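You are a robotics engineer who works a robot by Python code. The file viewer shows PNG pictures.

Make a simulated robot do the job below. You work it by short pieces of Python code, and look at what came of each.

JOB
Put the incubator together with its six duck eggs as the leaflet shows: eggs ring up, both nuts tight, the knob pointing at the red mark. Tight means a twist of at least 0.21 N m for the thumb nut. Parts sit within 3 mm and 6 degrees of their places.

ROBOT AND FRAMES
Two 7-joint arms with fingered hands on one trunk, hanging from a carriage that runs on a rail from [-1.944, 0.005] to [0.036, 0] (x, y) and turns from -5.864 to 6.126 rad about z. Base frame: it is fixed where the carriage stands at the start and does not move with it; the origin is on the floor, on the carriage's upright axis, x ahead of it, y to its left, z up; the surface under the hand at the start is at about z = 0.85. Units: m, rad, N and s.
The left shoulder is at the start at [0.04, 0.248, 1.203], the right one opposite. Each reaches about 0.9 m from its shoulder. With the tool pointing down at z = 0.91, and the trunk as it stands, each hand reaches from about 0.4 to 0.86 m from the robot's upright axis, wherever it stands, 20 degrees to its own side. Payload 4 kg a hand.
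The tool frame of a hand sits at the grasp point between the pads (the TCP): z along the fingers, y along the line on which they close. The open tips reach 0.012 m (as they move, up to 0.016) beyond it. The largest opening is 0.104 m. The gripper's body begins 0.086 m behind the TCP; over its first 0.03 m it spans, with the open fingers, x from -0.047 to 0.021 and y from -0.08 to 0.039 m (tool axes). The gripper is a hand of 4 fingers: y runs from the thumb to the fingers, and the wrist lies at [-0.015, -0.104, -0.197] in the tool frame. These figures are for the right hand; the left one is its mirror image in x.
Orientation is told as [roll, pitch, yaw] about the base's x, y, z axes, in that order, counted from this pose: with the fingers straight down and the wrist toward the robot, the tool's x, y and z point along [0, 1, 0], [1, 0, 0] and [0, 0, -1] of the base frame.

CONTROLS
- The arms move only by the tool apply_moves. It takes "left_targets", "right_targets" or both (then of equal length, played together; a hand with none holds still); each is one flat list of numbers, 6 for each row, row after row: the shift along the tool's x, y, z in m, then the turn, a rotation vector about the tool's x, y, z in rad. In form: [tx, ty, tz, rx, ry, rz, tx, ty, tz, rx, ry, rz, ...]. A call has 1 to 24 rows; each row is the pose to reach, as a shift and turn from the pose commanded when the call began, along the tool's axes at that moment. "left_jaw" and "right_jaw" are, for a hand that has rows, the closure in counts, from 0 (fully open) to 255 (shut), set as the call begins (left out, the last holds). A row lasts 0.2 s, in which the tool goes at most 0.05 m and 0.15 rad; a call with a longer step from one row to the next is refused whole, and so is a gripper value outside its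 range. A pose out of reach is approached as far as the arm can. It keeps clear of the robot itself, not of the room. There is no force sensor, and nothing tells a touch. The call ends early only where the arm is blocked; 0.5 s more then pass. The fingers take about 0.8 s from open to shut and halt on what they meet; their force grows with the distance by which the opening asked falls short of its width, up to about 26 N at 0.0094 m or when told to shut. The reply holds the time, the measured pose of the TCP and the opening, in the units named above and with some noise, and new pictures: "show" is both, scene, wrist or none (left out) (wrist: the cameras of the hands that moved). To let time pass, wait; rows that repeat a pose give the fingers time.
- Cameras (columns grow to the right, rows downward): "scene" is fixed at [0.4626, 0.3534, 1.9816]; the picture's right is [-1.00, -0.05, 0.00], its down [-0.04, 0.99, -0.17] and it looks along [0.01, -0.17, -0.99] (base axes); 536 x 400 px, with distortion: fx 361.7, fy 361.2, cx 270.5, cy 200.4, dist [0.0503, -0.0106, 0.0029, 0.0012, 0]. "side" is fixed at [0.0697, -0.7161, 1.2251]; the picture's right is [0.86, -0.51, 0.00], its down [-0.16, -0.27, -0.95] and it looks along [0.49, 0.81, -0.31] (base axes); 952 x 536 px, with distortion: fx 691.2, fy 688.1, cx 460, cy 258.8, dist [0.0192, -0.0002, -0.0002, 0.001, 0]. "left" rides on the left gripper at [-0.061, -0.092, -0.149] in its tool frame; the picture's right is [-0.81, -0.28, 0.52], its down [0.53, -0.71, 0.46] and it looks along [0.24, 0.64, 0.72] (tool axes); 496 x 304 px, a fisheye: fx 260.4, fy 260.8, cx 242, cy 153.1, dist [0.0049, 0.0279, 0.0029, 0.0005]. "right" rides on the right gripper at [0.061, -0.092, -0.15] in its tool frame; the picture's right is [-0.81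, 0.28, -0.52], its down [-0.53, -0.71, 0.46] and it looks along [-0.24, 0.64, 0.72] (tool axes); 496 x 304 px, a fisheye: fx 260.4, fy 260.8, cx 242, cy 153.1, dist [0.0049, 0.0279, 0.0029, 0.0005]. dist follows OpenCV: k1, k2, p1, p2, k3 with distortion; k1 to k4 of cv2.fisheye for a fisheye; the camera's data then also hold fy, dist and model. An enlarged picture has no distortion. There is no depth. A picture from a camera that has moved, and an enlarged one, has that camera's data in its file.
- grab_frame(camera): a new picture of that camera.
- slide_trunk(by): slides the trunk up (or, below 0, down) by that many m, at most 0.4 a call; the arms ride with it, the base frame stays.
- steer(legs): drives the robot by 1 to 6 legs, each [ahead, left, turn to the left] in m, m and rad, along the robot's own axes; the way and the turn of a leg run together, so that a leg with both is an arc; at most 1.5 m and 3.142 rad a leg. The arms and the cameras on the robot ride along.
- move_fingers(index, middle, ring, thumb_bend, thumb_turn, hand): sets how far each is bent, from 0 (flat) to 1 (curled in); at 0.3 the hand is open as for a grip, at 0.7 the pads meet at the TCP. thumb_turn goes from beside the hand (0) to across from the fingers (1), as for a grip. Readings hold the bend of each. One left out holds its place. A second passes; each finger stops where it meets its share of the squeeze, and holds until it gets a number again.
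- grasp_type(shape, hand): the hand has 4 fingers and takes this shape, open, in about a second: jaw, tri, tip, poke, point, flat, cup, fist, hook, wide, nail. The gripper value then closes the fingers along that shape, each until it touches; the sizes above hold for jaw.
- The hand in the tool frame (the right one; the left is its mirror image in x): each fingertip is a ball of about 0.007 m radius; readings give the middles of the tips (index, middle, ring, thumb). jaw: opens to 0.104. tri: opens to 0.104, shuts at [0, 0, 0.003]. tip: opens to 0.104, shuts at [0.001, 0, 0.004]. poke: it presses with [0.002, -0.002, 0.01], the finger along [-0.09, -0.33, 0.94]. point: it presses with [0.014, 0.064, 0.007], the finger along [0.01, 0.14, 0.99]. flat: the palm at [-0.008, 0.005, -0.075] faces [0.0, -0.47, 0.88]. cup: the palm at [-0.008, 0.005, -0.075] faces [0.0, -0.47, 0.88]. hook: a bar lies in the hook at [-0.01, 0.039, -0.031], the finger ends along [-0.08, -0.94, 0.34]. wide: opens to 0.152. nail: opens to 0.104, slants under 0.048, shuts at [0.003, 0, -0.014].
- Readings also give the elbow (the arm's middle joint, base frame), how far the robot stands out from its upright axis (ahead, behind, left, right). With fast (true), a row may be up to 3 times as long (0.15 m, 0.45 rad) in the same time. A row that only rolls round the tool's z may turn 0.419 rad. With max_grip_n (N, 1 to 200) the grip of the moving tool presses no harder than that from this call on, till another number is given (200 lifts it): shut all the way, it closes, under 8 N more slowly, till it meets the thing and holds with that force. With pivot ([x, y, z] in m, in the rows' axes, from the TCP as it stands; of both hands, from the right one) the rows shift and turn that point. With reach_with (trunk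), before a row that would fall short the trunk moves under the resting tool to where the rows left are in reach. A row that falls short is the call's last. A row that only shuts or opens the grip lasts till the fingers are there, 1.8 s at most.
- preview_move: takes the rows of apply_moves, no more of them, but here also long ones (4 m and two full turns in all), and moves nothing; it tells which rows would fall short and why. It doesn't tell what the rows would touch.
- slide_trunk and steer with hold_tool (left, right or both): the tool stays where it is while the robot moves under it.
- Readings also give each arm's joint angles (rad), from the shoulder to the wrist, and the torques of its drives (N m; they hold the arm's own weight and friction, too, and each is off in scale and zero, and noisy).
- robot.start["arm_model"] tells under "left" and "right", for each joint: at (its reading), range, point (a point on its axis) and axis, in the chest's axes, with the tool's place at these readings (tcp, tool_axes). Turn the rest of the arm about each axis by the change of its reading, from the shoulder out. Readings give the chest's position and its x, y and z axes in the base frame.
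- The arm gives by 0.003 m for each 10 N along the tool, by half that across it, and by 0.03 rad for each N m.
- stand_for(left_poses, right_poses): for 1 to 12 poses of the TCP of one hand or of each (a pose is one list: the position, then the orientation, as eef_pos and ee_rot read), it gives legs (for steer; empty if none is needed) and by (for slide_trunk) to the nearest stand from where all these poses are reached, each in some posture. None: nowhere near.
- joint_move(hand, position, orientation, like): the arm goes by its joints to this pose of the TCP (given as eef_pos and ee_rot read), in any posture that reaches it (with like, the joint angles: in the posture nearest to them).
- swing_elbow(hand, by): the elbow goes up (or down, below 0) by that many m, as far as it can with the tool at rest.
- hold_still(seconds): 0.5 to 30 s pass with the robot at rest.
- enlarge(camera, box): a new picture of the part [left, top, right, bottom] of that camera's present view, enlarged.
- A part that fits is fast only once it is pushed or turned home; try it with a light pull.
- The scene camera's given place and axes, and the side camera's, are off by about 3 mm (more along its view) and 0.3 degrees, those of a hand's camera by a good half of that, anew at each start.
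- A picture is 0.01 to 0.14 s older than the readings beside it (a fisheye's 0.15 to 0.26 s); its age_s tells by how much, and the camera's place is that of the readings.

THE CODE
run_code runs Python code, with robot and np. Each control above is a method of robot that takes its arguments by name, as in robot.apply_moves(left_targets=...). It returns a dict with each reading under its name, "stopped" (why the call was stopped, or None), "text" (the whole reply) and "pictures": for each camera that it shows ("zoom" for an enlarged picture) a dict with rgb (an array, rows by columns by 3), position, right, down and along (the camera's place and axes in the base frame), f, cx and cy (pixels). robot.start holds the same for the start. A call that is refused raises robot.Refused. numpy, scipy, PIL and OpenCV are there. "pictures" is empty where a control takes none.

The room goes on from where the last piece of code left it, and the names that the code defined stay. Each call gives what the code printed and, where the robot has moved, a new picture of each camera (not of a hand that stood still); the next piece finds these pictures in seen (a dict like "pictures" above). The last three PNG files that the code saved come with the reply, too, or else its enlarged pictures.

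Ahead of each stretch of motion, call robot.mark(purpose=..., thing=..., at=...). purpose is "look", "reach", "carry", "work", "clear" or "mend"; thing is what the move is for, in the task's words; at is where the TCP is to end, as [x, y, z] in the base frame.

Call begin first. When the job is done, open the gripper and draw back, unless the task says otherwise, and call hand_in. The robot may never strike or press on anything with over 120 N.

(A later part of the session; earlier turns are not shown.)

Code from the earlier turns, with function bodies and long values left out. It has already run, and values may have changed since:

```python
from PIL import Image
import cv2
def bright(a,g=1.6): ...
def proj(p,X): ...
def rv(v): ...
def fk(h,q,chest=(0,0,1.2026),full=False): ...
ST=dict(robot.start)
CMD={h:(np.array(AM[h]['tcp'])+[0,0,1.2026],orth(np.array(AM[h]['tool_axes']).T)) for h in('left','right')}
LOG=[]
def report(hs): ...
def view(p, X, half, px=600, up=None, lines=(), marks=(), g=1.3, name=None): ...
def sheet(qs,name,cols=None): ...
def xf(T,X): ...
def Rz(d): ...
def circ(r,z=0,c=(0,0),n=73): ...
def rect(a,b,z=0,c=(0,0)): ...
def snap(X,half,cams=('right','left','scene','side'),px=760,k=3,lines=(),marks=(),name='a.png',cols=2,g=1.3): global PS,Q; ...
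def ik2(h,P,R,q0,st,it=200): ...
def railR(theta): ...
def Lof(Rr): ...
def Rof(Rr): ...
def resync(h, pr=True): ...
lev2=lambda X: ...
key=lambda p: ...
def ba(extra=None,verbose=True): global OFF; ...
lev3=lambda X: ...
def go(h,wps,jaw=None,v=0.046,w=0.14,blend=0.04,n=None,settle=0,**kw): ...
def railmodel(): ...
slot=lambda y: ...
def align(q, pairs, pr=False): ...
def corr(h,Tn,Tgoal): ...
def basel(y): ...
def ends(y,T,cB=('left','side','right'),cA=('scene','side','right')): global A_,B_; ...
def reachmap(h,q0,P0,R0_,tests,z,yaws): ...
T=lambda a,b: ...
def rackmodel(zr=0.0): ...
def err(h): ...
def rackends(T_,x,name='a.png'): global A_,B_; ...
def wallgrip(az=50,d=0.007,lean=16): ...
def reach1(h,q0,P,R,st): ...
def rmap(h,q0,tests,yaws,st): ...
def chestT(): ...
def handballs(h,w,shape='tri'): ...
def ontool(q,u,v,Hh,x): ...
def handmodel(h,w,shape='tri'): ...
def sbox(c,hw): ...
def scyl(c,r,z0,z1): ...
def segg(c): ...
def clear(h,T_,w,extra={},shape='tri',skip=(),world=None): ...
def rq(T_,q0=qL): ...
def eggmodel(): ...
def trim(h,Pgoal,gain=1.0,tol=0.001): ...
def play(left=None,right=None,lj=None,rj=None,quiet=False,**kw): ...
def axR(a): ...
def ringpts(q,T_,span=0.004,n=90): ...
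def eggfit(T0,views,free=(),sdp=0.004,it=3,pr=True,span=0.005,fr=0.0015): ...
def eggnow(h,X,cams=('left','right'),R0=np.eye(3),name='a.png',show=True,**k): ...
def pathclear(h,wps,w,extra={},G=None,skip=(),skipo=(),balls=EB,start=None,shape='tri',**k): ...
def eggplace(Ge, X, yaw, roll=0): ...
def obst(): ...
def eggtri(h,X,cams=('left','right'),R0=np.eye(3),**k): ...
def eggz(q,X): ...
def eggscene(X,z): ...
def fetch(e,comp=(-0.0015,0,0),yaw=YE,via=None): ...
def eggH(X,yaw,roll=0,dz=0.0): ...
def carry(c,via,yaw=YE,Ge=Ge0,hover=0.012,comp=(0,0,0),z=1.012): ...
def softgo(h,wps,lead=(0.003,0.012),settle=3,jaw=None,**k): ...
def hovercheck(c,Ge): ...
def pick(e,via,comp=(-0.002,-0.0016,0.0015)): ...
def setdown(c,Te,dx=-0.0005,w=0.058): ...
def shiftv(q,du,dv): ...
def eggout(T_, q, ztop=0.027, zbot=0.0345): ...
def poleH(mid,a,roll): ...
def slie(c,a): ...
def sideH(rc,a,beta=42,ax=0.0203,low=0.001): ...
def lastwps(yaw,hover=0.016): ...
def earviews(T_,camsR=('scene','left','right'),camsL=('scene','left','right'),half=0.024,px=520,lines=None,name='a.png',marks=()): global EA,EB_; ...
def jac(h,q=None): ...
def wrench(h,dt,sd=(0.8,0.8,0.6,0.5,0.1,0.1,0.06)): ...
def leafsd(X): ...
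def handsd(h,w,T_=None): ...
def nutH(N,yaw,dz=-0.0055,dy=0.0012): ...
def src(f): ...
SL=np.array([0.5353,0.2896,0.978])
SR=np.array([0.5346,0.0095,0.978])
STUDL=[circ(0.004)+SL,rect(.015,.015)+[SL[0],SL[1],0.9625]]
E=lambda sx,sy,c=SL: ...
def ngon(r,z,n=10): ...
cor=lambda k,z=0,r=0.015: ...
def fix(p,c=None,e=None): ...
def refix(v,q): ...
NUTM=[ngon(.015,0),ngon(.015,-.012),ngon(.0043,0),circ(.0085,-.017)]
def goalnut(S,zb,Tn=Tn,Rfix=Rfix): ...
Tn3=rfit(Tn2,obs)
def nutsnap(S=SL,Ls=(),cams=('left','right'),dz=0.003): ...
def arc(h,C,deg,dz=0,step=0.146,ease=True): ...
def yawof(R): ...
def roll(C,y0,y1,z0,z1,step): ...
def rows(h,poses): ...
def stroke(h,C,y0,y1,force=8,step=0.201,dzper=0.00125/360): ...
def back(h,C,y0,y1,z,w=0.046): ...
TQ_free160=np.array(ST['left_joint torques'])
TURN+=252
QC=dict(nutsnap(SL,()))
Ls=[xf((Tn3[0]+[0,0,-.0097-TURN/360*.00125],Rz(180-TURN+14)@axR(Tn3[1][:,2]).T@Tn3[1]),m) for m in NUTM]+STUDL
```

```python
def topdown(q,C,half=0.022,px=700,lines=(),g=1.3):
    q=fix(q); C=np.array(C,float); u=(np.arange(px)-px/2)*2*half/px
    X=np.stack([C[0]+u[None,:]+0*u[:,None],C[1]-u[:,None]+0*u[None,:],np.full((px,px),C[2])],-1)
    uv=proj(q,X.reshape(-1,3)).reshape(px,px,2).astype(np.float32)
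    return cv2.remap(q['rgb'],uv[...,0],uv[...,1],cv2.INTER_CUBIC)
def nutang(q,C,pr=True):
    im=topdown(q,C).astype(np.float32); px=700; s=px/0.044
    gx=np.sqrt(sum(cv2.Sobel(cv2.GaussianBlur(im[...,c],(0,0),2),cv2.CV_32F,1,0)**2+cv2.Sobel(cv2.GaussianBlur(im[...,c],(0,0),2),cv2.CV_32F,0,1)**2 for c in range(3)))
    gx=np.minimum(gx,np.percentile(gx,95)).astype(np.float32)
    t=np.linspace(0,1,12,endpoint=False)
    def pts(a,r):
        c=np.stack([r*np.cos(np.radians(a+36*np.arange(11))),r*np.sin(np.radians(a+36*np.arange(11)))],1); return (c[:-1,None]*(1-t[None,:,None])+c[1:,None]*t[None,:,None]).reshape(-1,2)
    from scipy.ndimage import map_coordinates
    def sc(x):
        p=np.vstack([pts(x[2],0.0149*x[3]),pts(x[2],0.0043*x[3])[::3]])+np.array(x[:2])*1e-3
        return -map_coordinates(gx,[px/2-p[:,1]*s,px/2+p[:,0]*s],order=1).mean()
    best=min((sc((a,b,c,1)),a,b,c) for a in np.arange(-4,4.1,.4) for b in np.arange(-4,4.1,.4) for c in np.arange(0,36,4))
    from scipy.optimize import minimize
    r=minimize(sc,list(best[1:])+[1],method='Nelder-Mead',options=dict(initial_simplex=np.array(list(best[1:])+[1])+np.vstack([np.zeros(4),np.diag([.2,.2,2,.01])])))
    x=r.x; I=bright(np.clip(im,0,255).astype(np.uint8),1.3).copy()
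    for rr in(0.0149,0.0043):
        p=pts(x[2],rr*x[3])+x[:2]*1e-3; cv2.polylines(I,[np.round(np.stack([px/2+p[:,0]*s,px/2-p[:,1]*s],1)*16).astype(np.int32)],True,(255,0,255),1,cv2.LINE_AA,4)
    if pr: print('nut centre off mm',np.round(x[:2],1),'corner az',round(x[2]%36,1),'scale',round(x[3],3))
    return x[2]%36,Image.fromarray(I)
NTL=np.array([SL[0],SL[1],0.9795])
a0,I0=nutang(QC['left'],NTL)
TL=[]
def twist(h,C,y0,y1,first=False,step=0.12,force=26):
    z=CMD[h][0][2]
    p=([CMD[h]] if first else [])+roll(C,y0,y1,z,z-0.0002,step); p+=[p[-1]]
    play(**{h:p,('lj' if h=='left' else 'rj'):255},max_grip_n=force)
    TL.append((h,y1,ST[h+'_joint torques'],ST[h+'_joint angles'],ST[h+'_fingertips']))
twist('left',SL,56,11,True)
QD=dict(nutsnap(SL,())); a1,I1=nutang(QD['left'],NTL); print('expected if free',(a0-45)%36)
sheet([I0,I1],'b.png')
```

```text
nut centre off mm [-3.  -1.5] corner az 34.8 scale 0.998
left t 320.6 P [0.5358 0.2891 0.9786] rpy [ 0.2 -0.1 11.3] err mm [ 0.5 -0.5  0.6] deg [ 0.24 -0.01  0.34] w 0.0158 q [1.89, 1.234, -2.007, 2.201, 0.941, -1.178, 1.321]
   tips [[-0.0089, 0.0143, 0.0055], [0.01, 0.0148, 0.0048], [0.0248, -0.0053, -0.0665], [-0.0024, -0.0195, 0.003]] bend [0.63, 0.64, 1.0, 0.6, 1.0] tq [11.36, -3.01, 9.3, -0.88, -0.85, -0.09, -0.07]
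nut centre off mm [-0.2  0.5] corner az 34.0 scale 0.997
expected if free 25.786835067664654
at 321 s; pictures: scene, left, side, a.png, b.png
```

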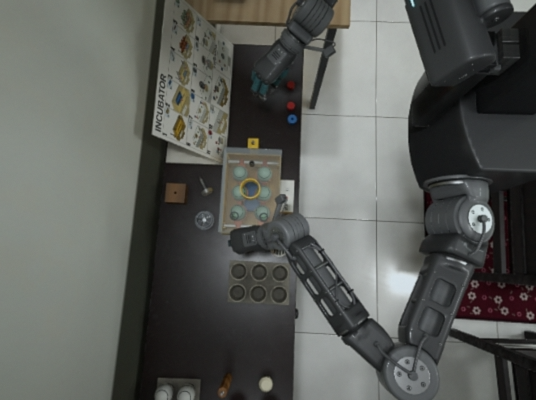

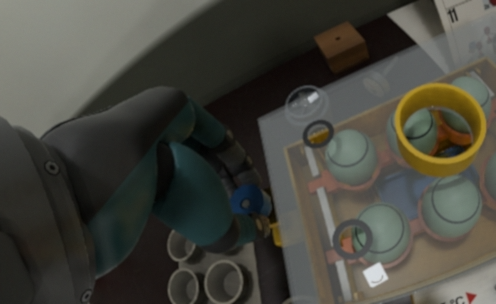

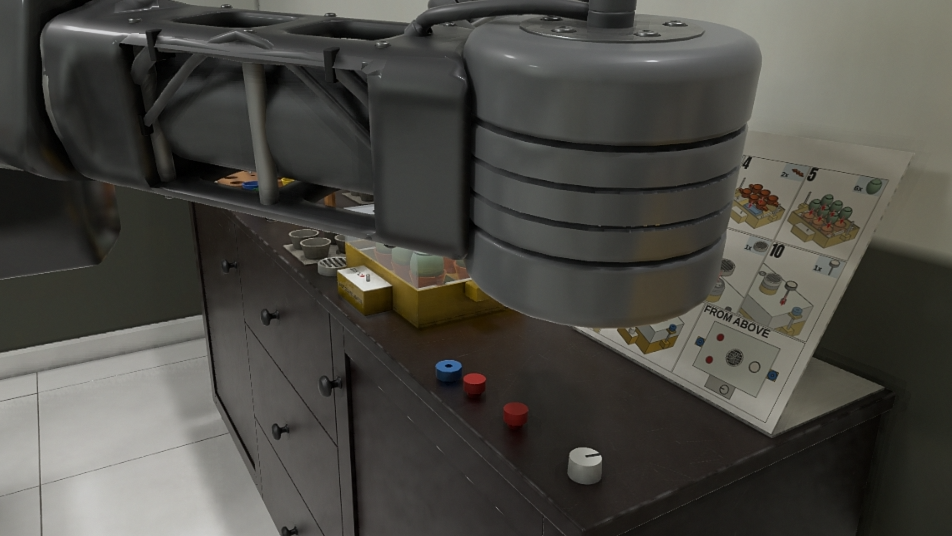

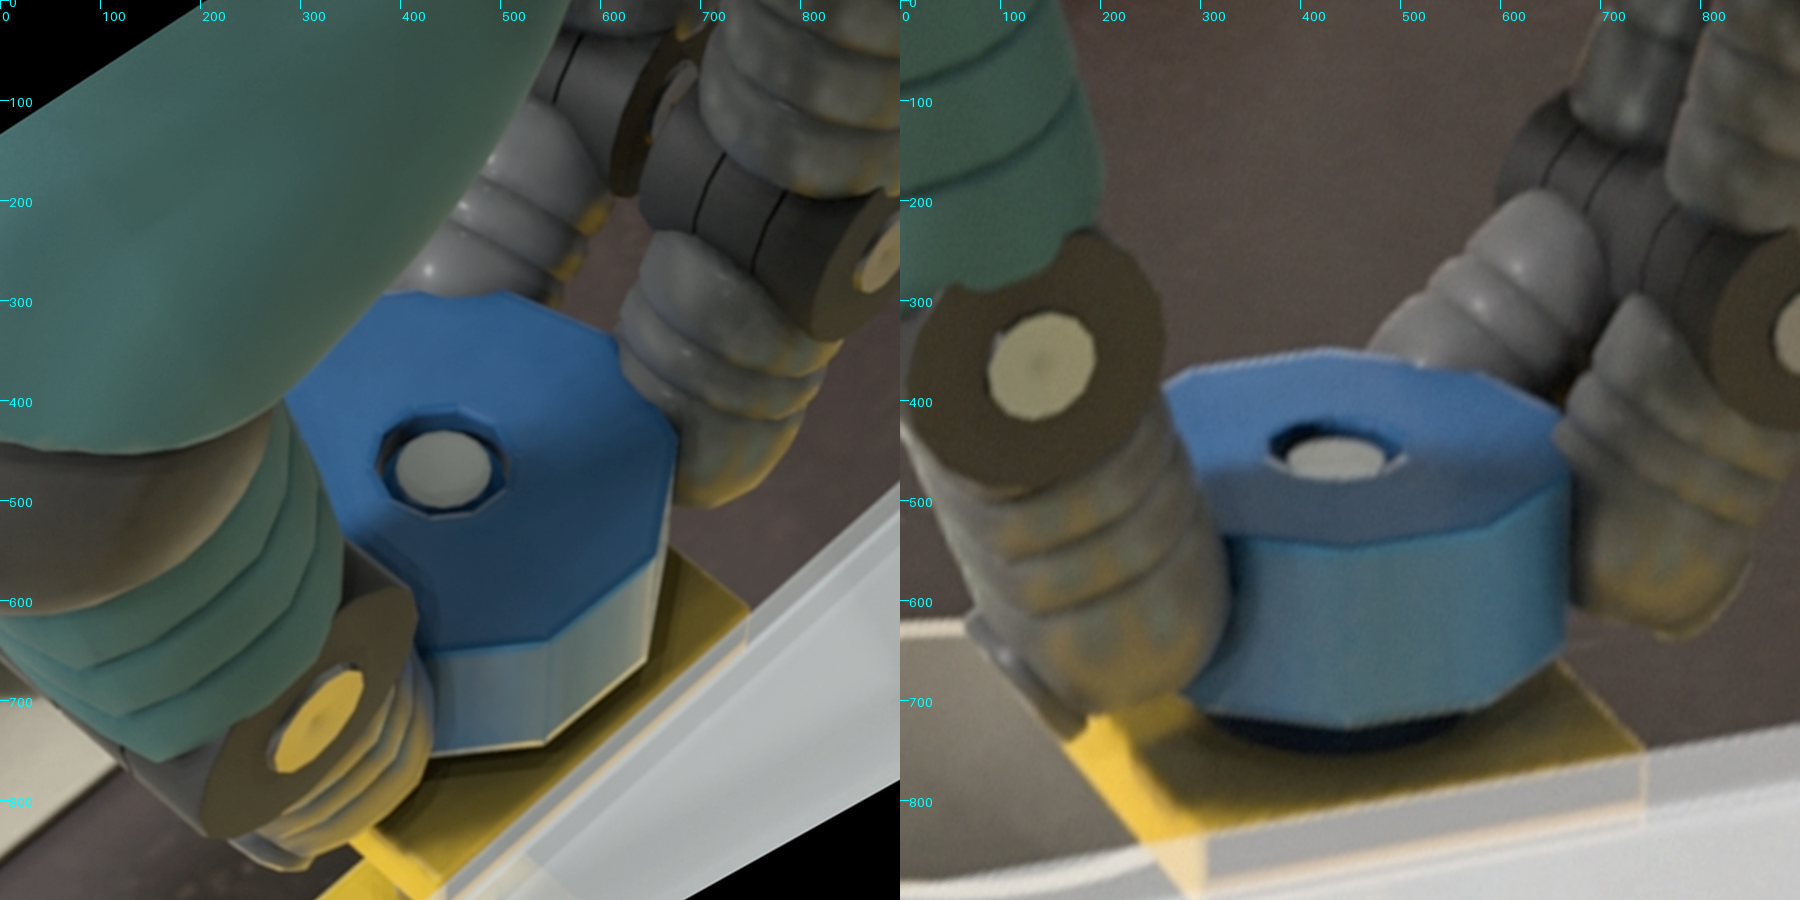

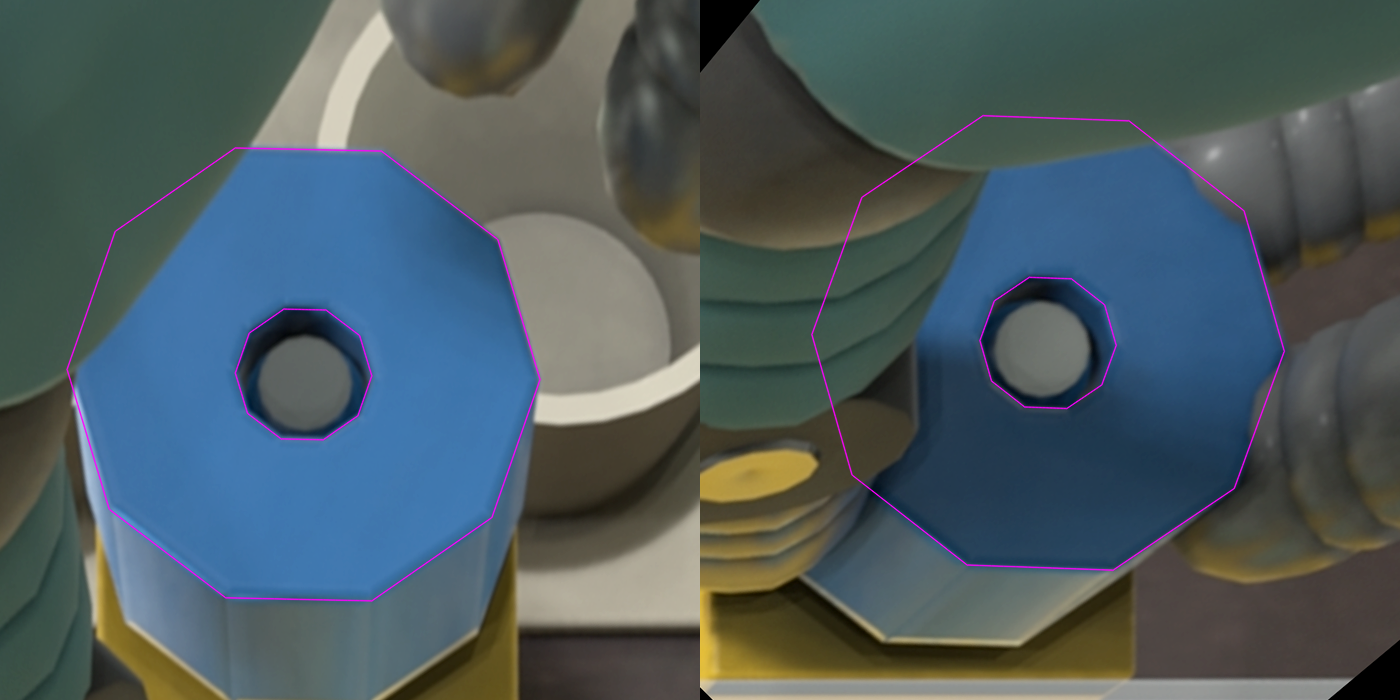

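```python
twist('left',SL,11,-4)
QE=dict(nutsnap(SL,())); a2,I2=nutang(QE['left'],NTL); print('expected if free',(a1-15)%36)
sheet([I1,I2],'b.png')
wrench('left',np.array(TL[-1][2])-np.array(TL[-2][2]));
```

```text
left t 321.6 P [0.5361 0.2885 0.9778] rpy [ 0.1 -0.1 -4.1] err mm [ 0.8 -1.1  0. ] deg [ 0.05 -0.06 -0.13] w 0.0157 q [1.883, 1.304, -1.998, 2.182, 1.03, -1.002, 0.983]
   tips [[-0.0089, 0.0143, 0.0055], [0.01, 0.0148, 0.0048], [0.0248, -0.0053, -0.0665], [-0.0024, -0.0195, 0.003]] bend [0.63, 0.64, 1.0, 0.6, 1.0] tq [9.65, -2.39, 8.37, -1.42, -0.68, 0.11, -0.16]
nut centre off mm [-1.   1.5] corner az 18.1 scale 1.001
expected if free 18.973951687153743
force on hand [-1.4 -1.7  3.3] moment at TCP [ 0.58 -0.05  0.45] +- [2.3  1.78 1.47 0.36 0.45 0.19]
at 322 s; pictures: scene, left, side, a.png, b.png
```

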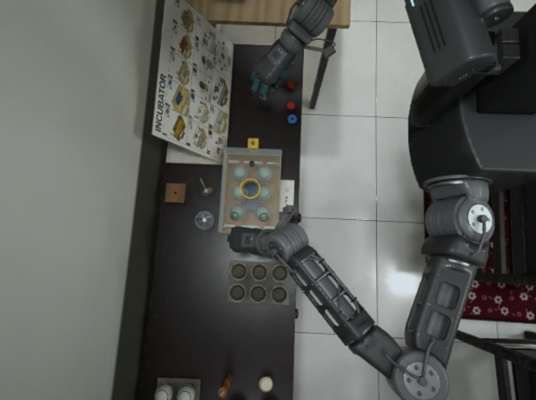

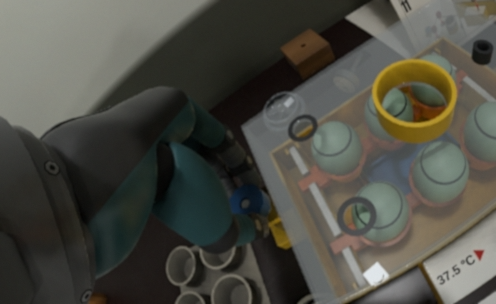

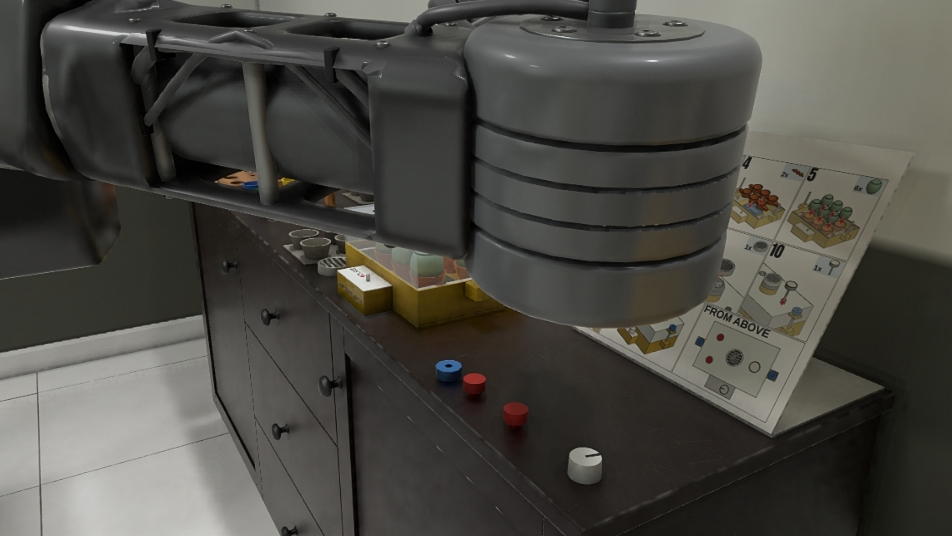

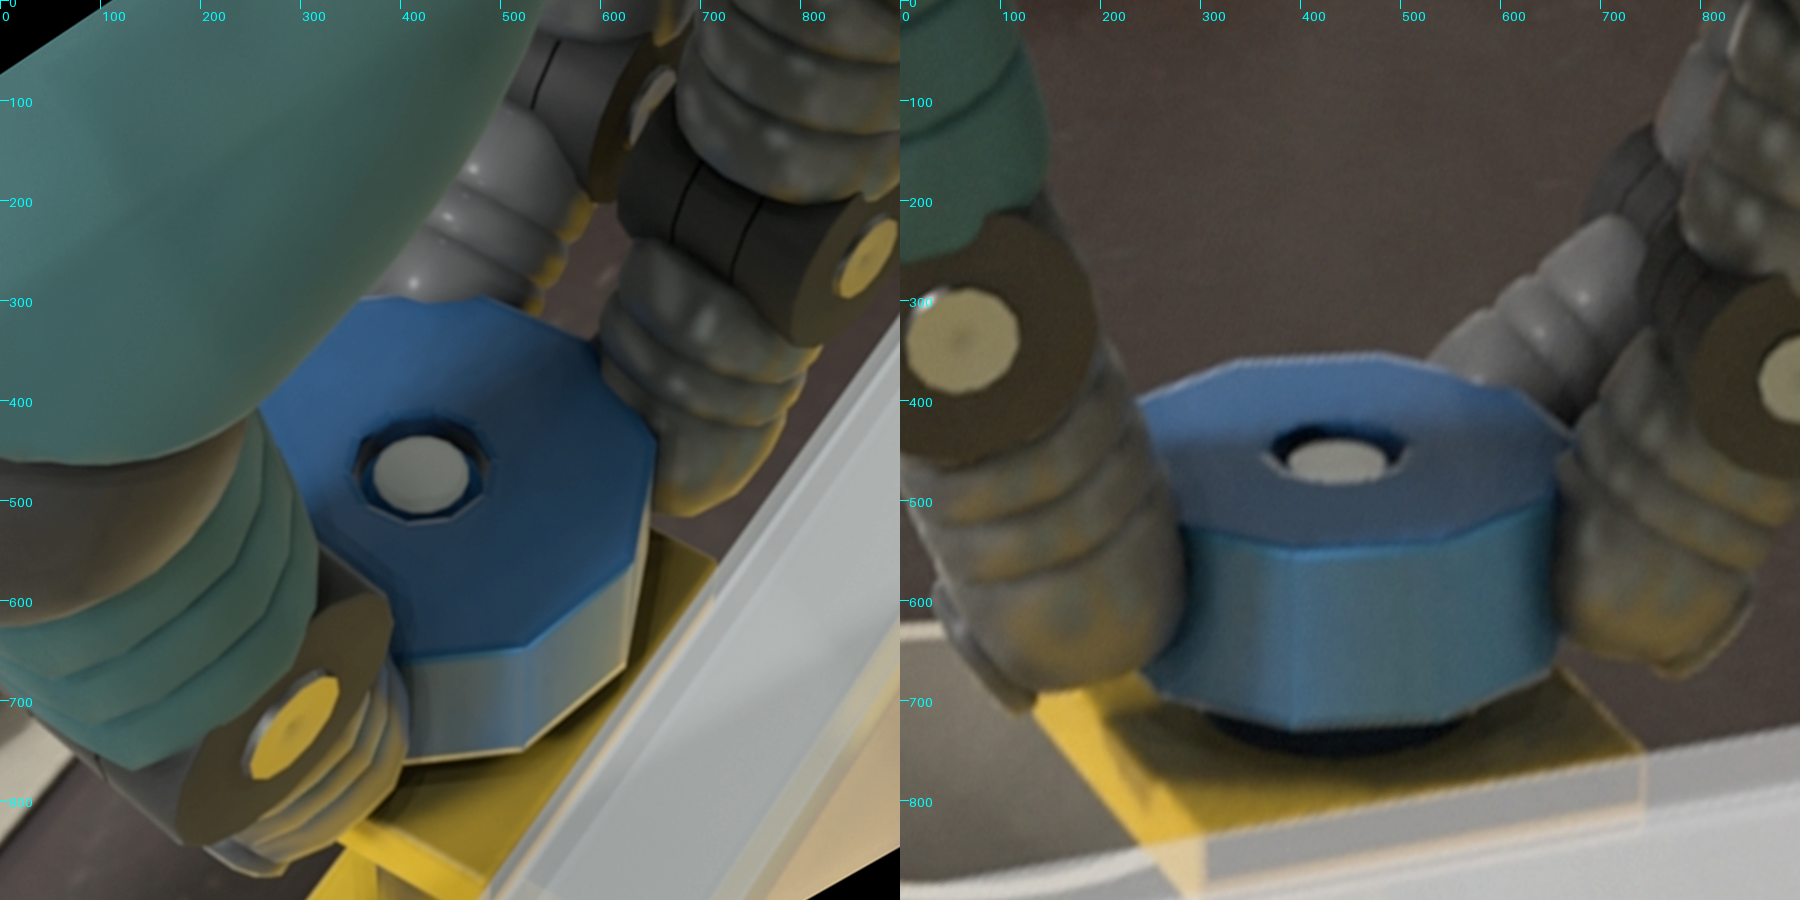

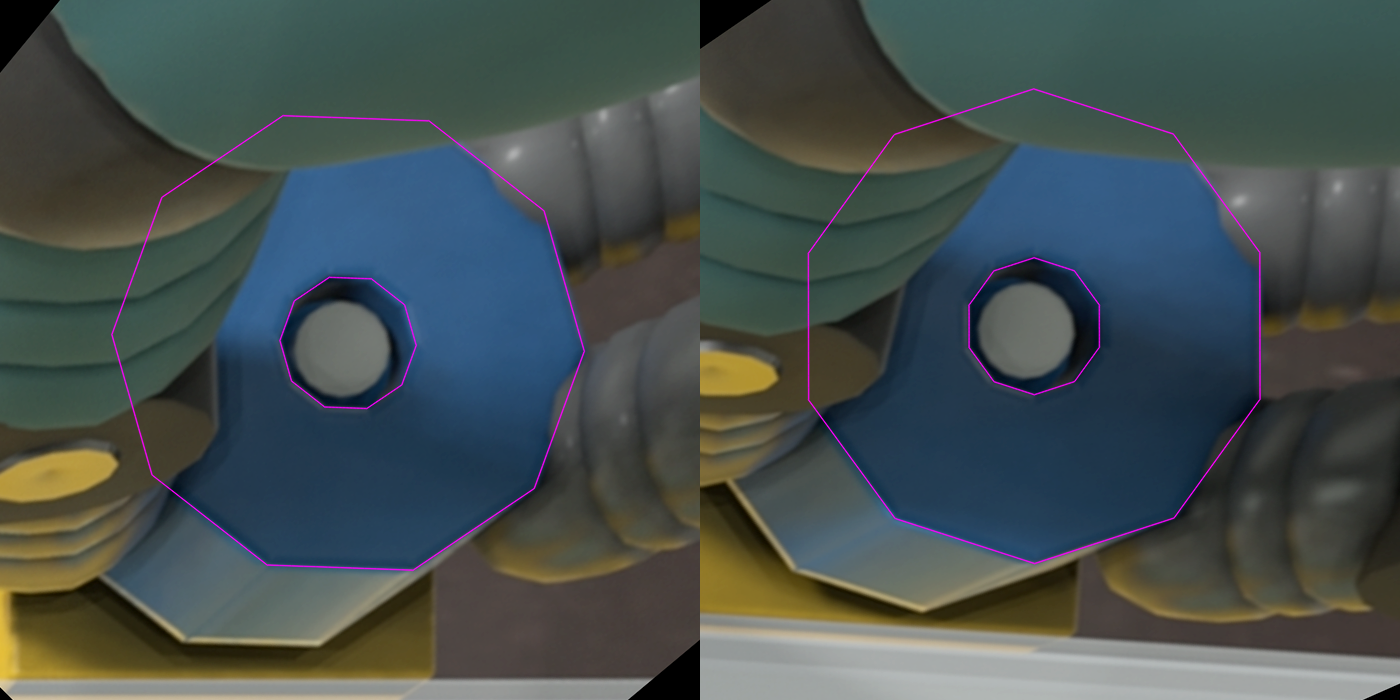

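```python
twist('left',SL,-4,-49)
QF=dict(nutsnap(SL,())); a3,I3=nutang(QF['left'],NTL); print('expected if free',(a2-45)%36)
sheet([I2,I3],'b.png')
```

```text
left t 323.4 P [0.5343 0.2873 0.9774] rpy [  0.   -0.3 -48.5] err mm [-1.  -2.3 -0.2] deg [-0.26 -0.23  0.53] w 0.0157 q [1.913, 1.321, -2.026, 1.969, 1.789, -0.796, -0.309]
   tips [[-0.0089, 0.0143, 0.0055], [0.01, 0.0148, 0.0048], [0.0248, -0.0053, -0.0665], [-0.001, -0.0188, 0.0031]] bend [0.63, 0.64, 1.0, 0.6, 1.0] tq [10.61, -2.95, 8.65, -1.71, -0.48, 0.44, -0.31]
nut centre off mm [-0.5  0.6] corner az 12.2 scale 0.987
expected if free 9.103673985001336
at 323 s; pictures: scene, left, side, a.png, b.png
```

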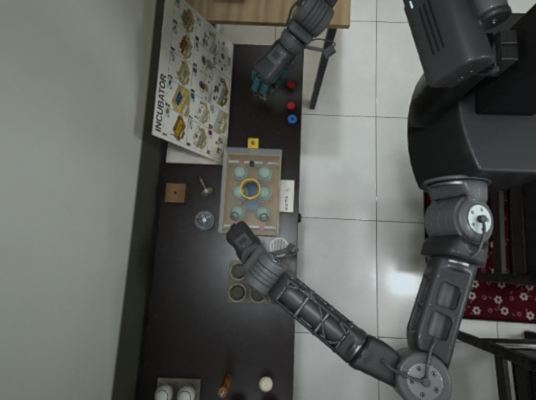

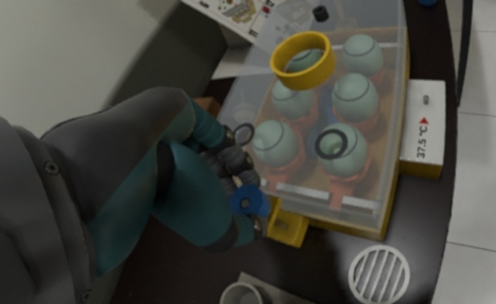

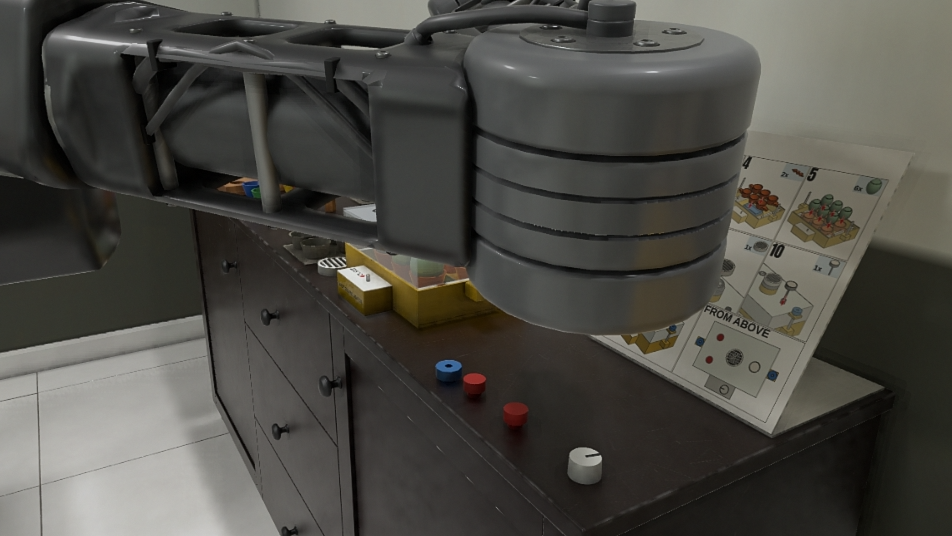

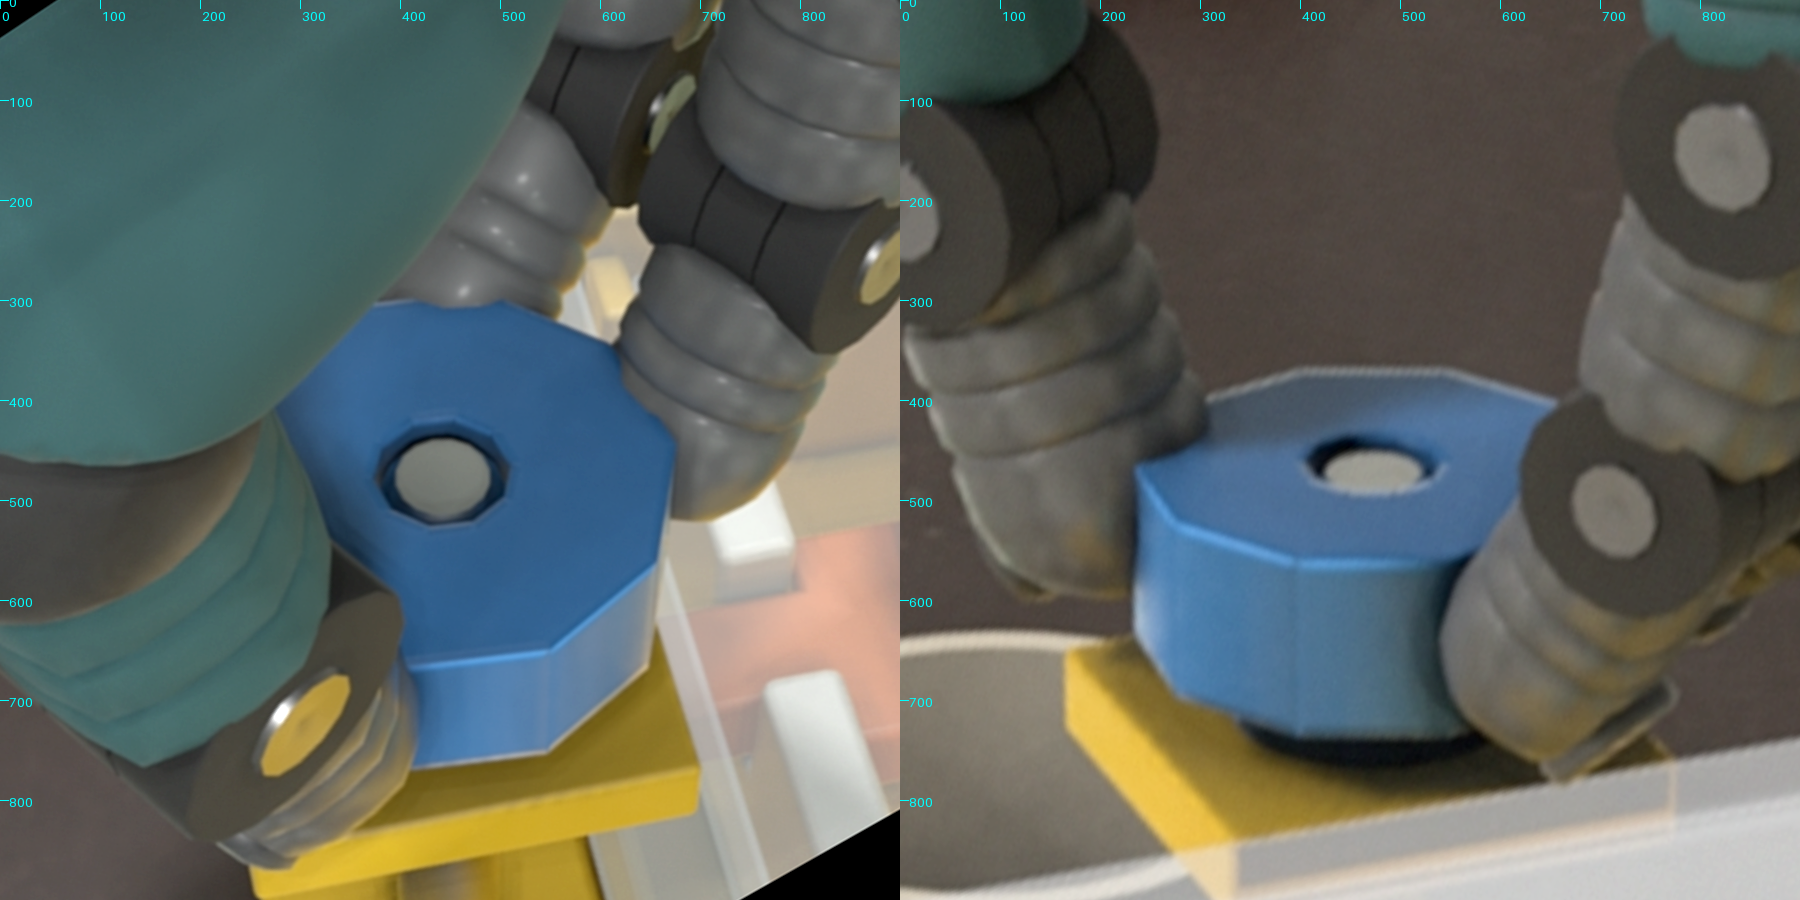

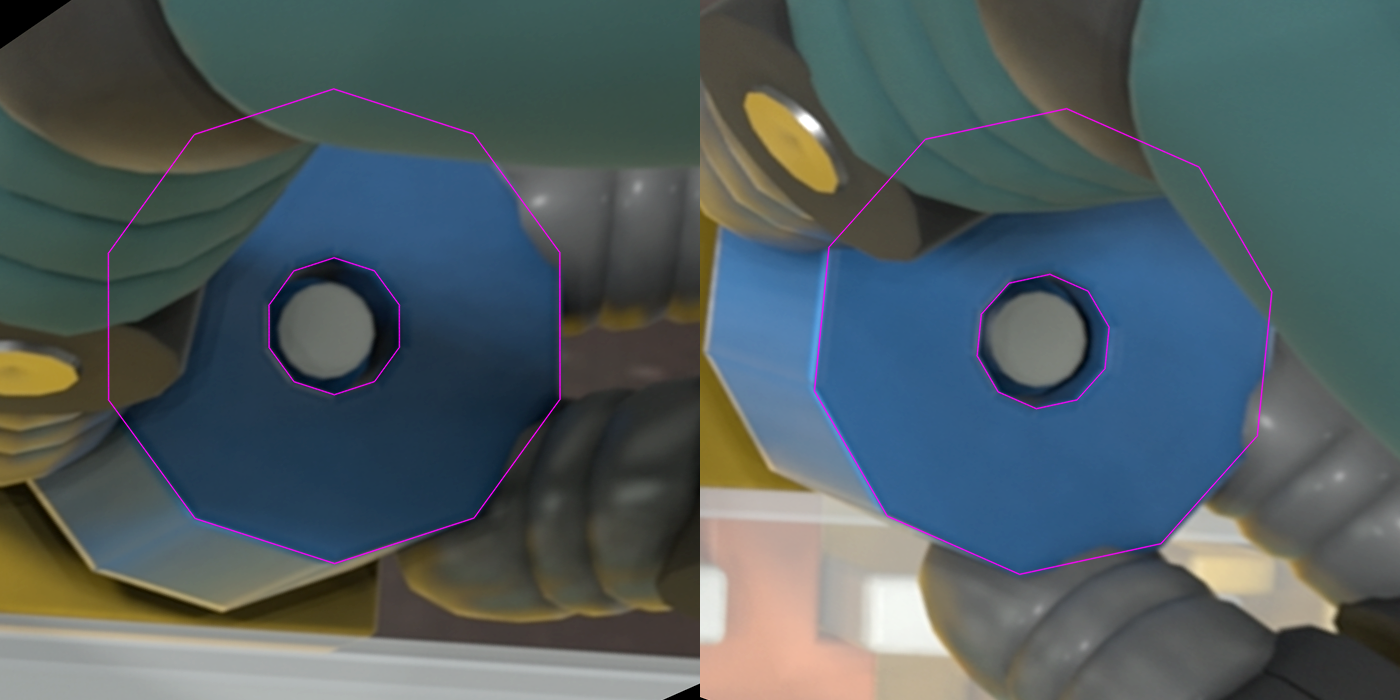

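```python
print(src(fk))
def gravY(h,q):
    # regressor: torque of joint i from mass moments of links j>=i, in the link frames
    M=robot.start['arm_model'][h]; Rr=np.eye(3); t=np.zeros(3); axs=[];pts=[];Rs=[]
    for i in range(7):
        a=Rr@np.array(M['axis'][i]); p=Rr@np.array(M['point'][i])+t
        D=rv(a/np.linalg.norm(a)*(q[i]-M['at'][i])); Rr=D@Rr; t=D@(t-p)+p
        axs.append(a);pts.append(p);Rs.append(Rr)
    Y=np.zeros((7,28)); g=np.array([0,0,9.81])
    for i in range(7):
        for j in range(i,7):
            u=np.cross(g,axs[i])
            Y[i,4*j]=u@(pts[j]-pts[i]); Y[i,4*j+1:4*j+4]=u@Rs[j]
    return Y
GM={}
def fitgrav(h):
    D=[];seenq=set()
    for l in LOG:
        if h+'_joint angles' in l and h+'_joint torques' in l:
            k=tuple(np.round(l[h+'_joint angles'],2))
            if k in seenq: continue
            seenq.add(k); D.append((l[h+'_joint angles'],l[h+'_joint torques']))
    Ys=np.array([gravY(h,q) for q,_ in D]); T=np.array([t for _,t in D]); out=[]
    for i in range(7):
        A=np.hstack([Ys[:,i],np.ones((len(D),1))]); w=np.ones(len(D))
        for it in range(8):
            x=np.linalg.solve((A*w[:,None]).T@A+1e-2*np.eye(29),(A*w[:,None]).T@T[:,i]); r=T[:,i]-A@x; s=1.48*np.median(np.abs(r)); w=1/(1+(r/(2*s))**2)
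        out.append((x,s))
    GM[h]=out; print(h,len(D),'sd',np.round([s for _,s in out],2))
def resid(h,q=None,t=None):
    q=ST[h+'_joint angles'] if q is None else q; t=ST[h+'_joint torques'] if t is None else t
    Y=gravY(h,q); return np.array(t)-np.array([np.append(Y[i],1)@GM[h][i][0] for i in range(7)])
def wr(h,q=None,t=None,pr=True):
    q=ST[h+'_joint angles'] if q is None else q
    d=resid(h,q,t); J=jac(h,q); sd=np.array([s for _,s in GM[h]]); A=-J.T/sd[:,None]; Pn=np.diag([1/6]*3+[1/.1,1/.1,1/1.0])
    C=np.linalg.inv(A.T@A+Pn@Pn); w=C@A.T@(d/sd)
    if pr: print('res',np.round(d,2),'F',np.round(w[:3],1),'M',np.round(w[3:],2),'+-',np.round(np.sqrt(np.diag(C))[[0,1,2,5]],2))
    return w
fitgrav('left'); fitgrav('right')
for l in LOG[-22:]:
    print(round(l['time']),round(np.degrees(l['left_ee_rot'][2]),1),l['left_width'],end=' '); wr('left',l['left_joint angles'],l['left_joint torques'])
```

```text
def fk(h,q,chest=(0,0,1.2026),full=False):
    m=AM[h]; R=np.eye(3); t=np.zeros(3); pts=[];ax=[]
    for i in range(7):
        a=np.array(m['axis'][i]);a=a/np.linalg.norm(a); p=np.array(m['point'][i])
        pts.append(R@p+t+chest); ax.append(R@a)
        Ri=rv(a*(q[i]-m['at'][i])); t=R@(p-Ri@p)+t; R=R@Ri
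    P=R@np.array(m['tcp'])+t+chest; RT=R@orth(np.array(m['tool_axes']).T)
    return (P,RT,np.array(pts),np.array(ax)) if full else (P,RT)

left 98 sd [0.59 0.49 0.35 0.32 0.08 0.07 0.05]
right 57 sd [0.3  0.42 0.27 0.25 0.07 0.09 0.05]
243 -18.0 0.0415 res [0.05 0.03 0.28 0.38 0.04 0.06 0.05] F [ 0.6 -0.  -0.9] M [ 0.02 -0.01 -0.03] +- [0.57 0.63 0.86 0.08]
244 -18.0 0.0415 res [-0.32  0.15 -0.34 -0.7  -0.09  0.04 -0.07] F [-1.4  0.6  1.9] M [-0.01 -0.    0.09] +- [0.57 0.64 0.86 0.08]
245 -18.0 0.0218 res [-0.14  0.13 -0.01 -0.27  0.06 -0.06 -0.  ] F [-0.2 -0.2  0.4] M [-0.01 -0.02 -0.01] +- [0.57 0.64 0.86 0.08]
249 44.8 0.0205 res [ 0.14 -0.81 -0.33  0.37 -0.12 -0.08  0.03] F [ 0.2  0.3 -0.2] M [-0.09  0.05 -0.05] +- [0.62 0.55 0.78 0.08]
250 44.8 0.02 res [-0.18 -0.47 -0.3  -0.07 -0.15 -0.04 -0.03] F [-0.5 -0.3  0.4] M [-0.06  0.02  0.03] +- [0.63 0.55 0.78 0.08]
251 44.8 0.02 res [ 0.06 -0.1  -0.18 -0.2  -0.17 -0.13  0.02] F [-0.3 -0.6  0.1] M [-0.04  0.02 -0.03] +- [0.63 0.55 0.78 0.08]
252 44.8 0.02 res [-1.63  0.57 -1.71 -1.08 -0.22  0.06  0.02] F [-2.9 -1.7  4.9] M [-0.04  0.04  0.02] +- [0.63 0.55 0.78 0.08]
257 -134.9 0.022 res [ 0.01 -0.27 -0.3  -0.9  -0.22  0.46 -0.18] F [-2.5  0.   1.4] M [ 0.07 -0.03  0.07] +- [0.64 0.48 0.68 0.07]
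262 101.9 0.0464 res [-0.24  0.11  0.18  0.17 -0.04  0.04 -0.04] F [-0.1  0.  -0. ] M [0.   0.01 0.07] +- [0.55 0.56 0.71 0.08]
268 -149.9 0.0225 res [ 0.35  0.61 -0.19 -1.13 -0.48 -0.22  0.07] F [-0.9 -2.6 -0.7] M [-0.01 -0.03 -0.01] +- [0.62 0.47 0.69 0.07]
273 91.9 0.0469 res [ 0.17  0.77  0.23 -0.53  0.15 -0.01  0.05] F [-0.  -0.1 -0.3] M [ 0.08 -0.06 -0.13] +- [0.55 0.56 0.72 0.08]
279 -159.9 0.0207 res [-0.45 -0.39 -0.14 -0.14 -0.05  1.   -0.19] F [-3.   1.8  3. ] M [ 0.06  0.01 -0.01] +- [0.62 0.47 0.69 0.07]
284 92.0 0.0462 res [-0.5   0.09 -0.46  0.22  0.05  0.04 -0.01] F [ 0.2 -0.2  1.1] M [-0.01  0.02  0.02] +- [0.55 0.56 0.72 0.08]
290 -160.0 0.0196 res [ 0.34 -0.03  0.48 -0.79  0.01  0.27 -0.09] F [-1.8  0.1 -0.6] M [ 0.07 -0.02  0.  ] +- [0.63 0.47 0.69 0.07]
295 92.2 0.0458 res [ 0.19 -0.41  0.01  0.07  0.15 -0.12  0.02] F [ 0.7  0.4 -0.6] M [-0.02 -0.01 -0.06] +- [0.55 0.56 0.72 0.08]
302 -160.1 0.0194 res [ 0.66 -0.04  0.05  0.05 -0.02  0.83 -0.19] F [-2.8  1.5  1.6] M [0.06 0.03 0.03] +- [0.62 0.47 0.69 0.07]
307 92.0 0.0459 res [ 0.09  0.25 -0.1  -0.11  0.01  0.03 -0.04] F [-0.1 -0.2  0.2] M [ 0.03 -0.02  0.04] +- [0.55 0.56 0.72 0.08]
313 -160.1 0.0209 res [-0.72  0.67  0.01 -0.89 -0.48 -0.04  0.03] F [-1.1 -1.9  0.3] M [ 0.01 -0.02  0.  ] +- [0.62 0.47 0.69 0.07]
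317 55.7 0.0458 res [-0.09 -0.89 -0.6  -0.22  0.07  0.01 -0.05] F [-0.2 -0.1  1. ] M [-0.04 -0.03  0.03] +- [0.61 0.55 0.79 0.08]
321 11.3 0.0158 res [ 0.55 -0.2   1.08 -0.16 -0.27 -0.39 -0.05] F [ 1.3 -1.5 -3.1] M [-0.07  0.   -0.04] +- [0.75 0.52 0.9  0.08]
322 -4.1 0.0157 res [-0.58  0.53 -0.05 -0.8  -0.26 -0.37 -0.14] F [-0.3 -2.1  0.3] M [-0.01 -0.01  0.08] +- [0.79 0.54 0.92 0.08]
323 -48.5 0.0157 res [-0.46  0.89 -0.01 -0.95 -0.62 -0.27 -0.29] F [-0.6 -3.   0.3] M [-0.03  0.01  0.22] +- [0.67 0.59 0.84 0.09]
at 323 s; pictures: none, as the robot has not moved
```

```python
NTR_=np.array([SL[0],SL[1],0.9795])
b3,J3=nutang(QF['right'],NTL)
p=roll(SL,-49,-61,CMD['left'][0][2],CMD['left'][0][2],0.07); play(left=p+[p[-1]]*2); wr('left')
QG=dict(nutsnap(SL,())); a4,I4=nutang(QG['left'],NTL); print('expected if free',(a3-12)%36)
b4,J4=nutang(QG['right'],NTL)
sheet([I3,I4,J3,J4],'b.png',2)
```

```text
nut centre off mm [1.8 1.2] corner az 15.3 scale 1.008
left t 324.7 P [0.5341 0.2873 0.9774] rpy [  0.1   0.  -60.7] err mm [-1.2 -2.3 -0.2] deg [ 0.03 -0.05  0.32] w 0.0158 q [1.862, 1.283, -1.974, 1.881, 1.981, -0.873, -0.637]
   tips [[-0.0089, 0.0143, 0.0055], [0.01, 0.0148, 0.0048], [0.0248, -0.0053, -0.0665], [-0.001, -0.0188, 0.0031]] bend [0.63, 0.64, 1.0, 0.6, 1.0] tq [11.58, -2.25, 8.53, -2.11, -0.39, 0.73, -0.43]
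res [-0.26  1.19 -0.11 -1.29 -0.69  0.11 -0.41] F [-2.3 -2.6  0.9] M [0.04 0.02 0.33] +- [0.62 0.58 0.79 0.08]
nut centre off mm [ 0.9 -0.1] corner az 35.2 scale 0.995
expected if free 0.2290022995284069
nut centre off mm [-0.8 -0. ] corner az 35.2 scale 1.005
at 325 s; pictures: scene, left, side, a.png, b.png
```

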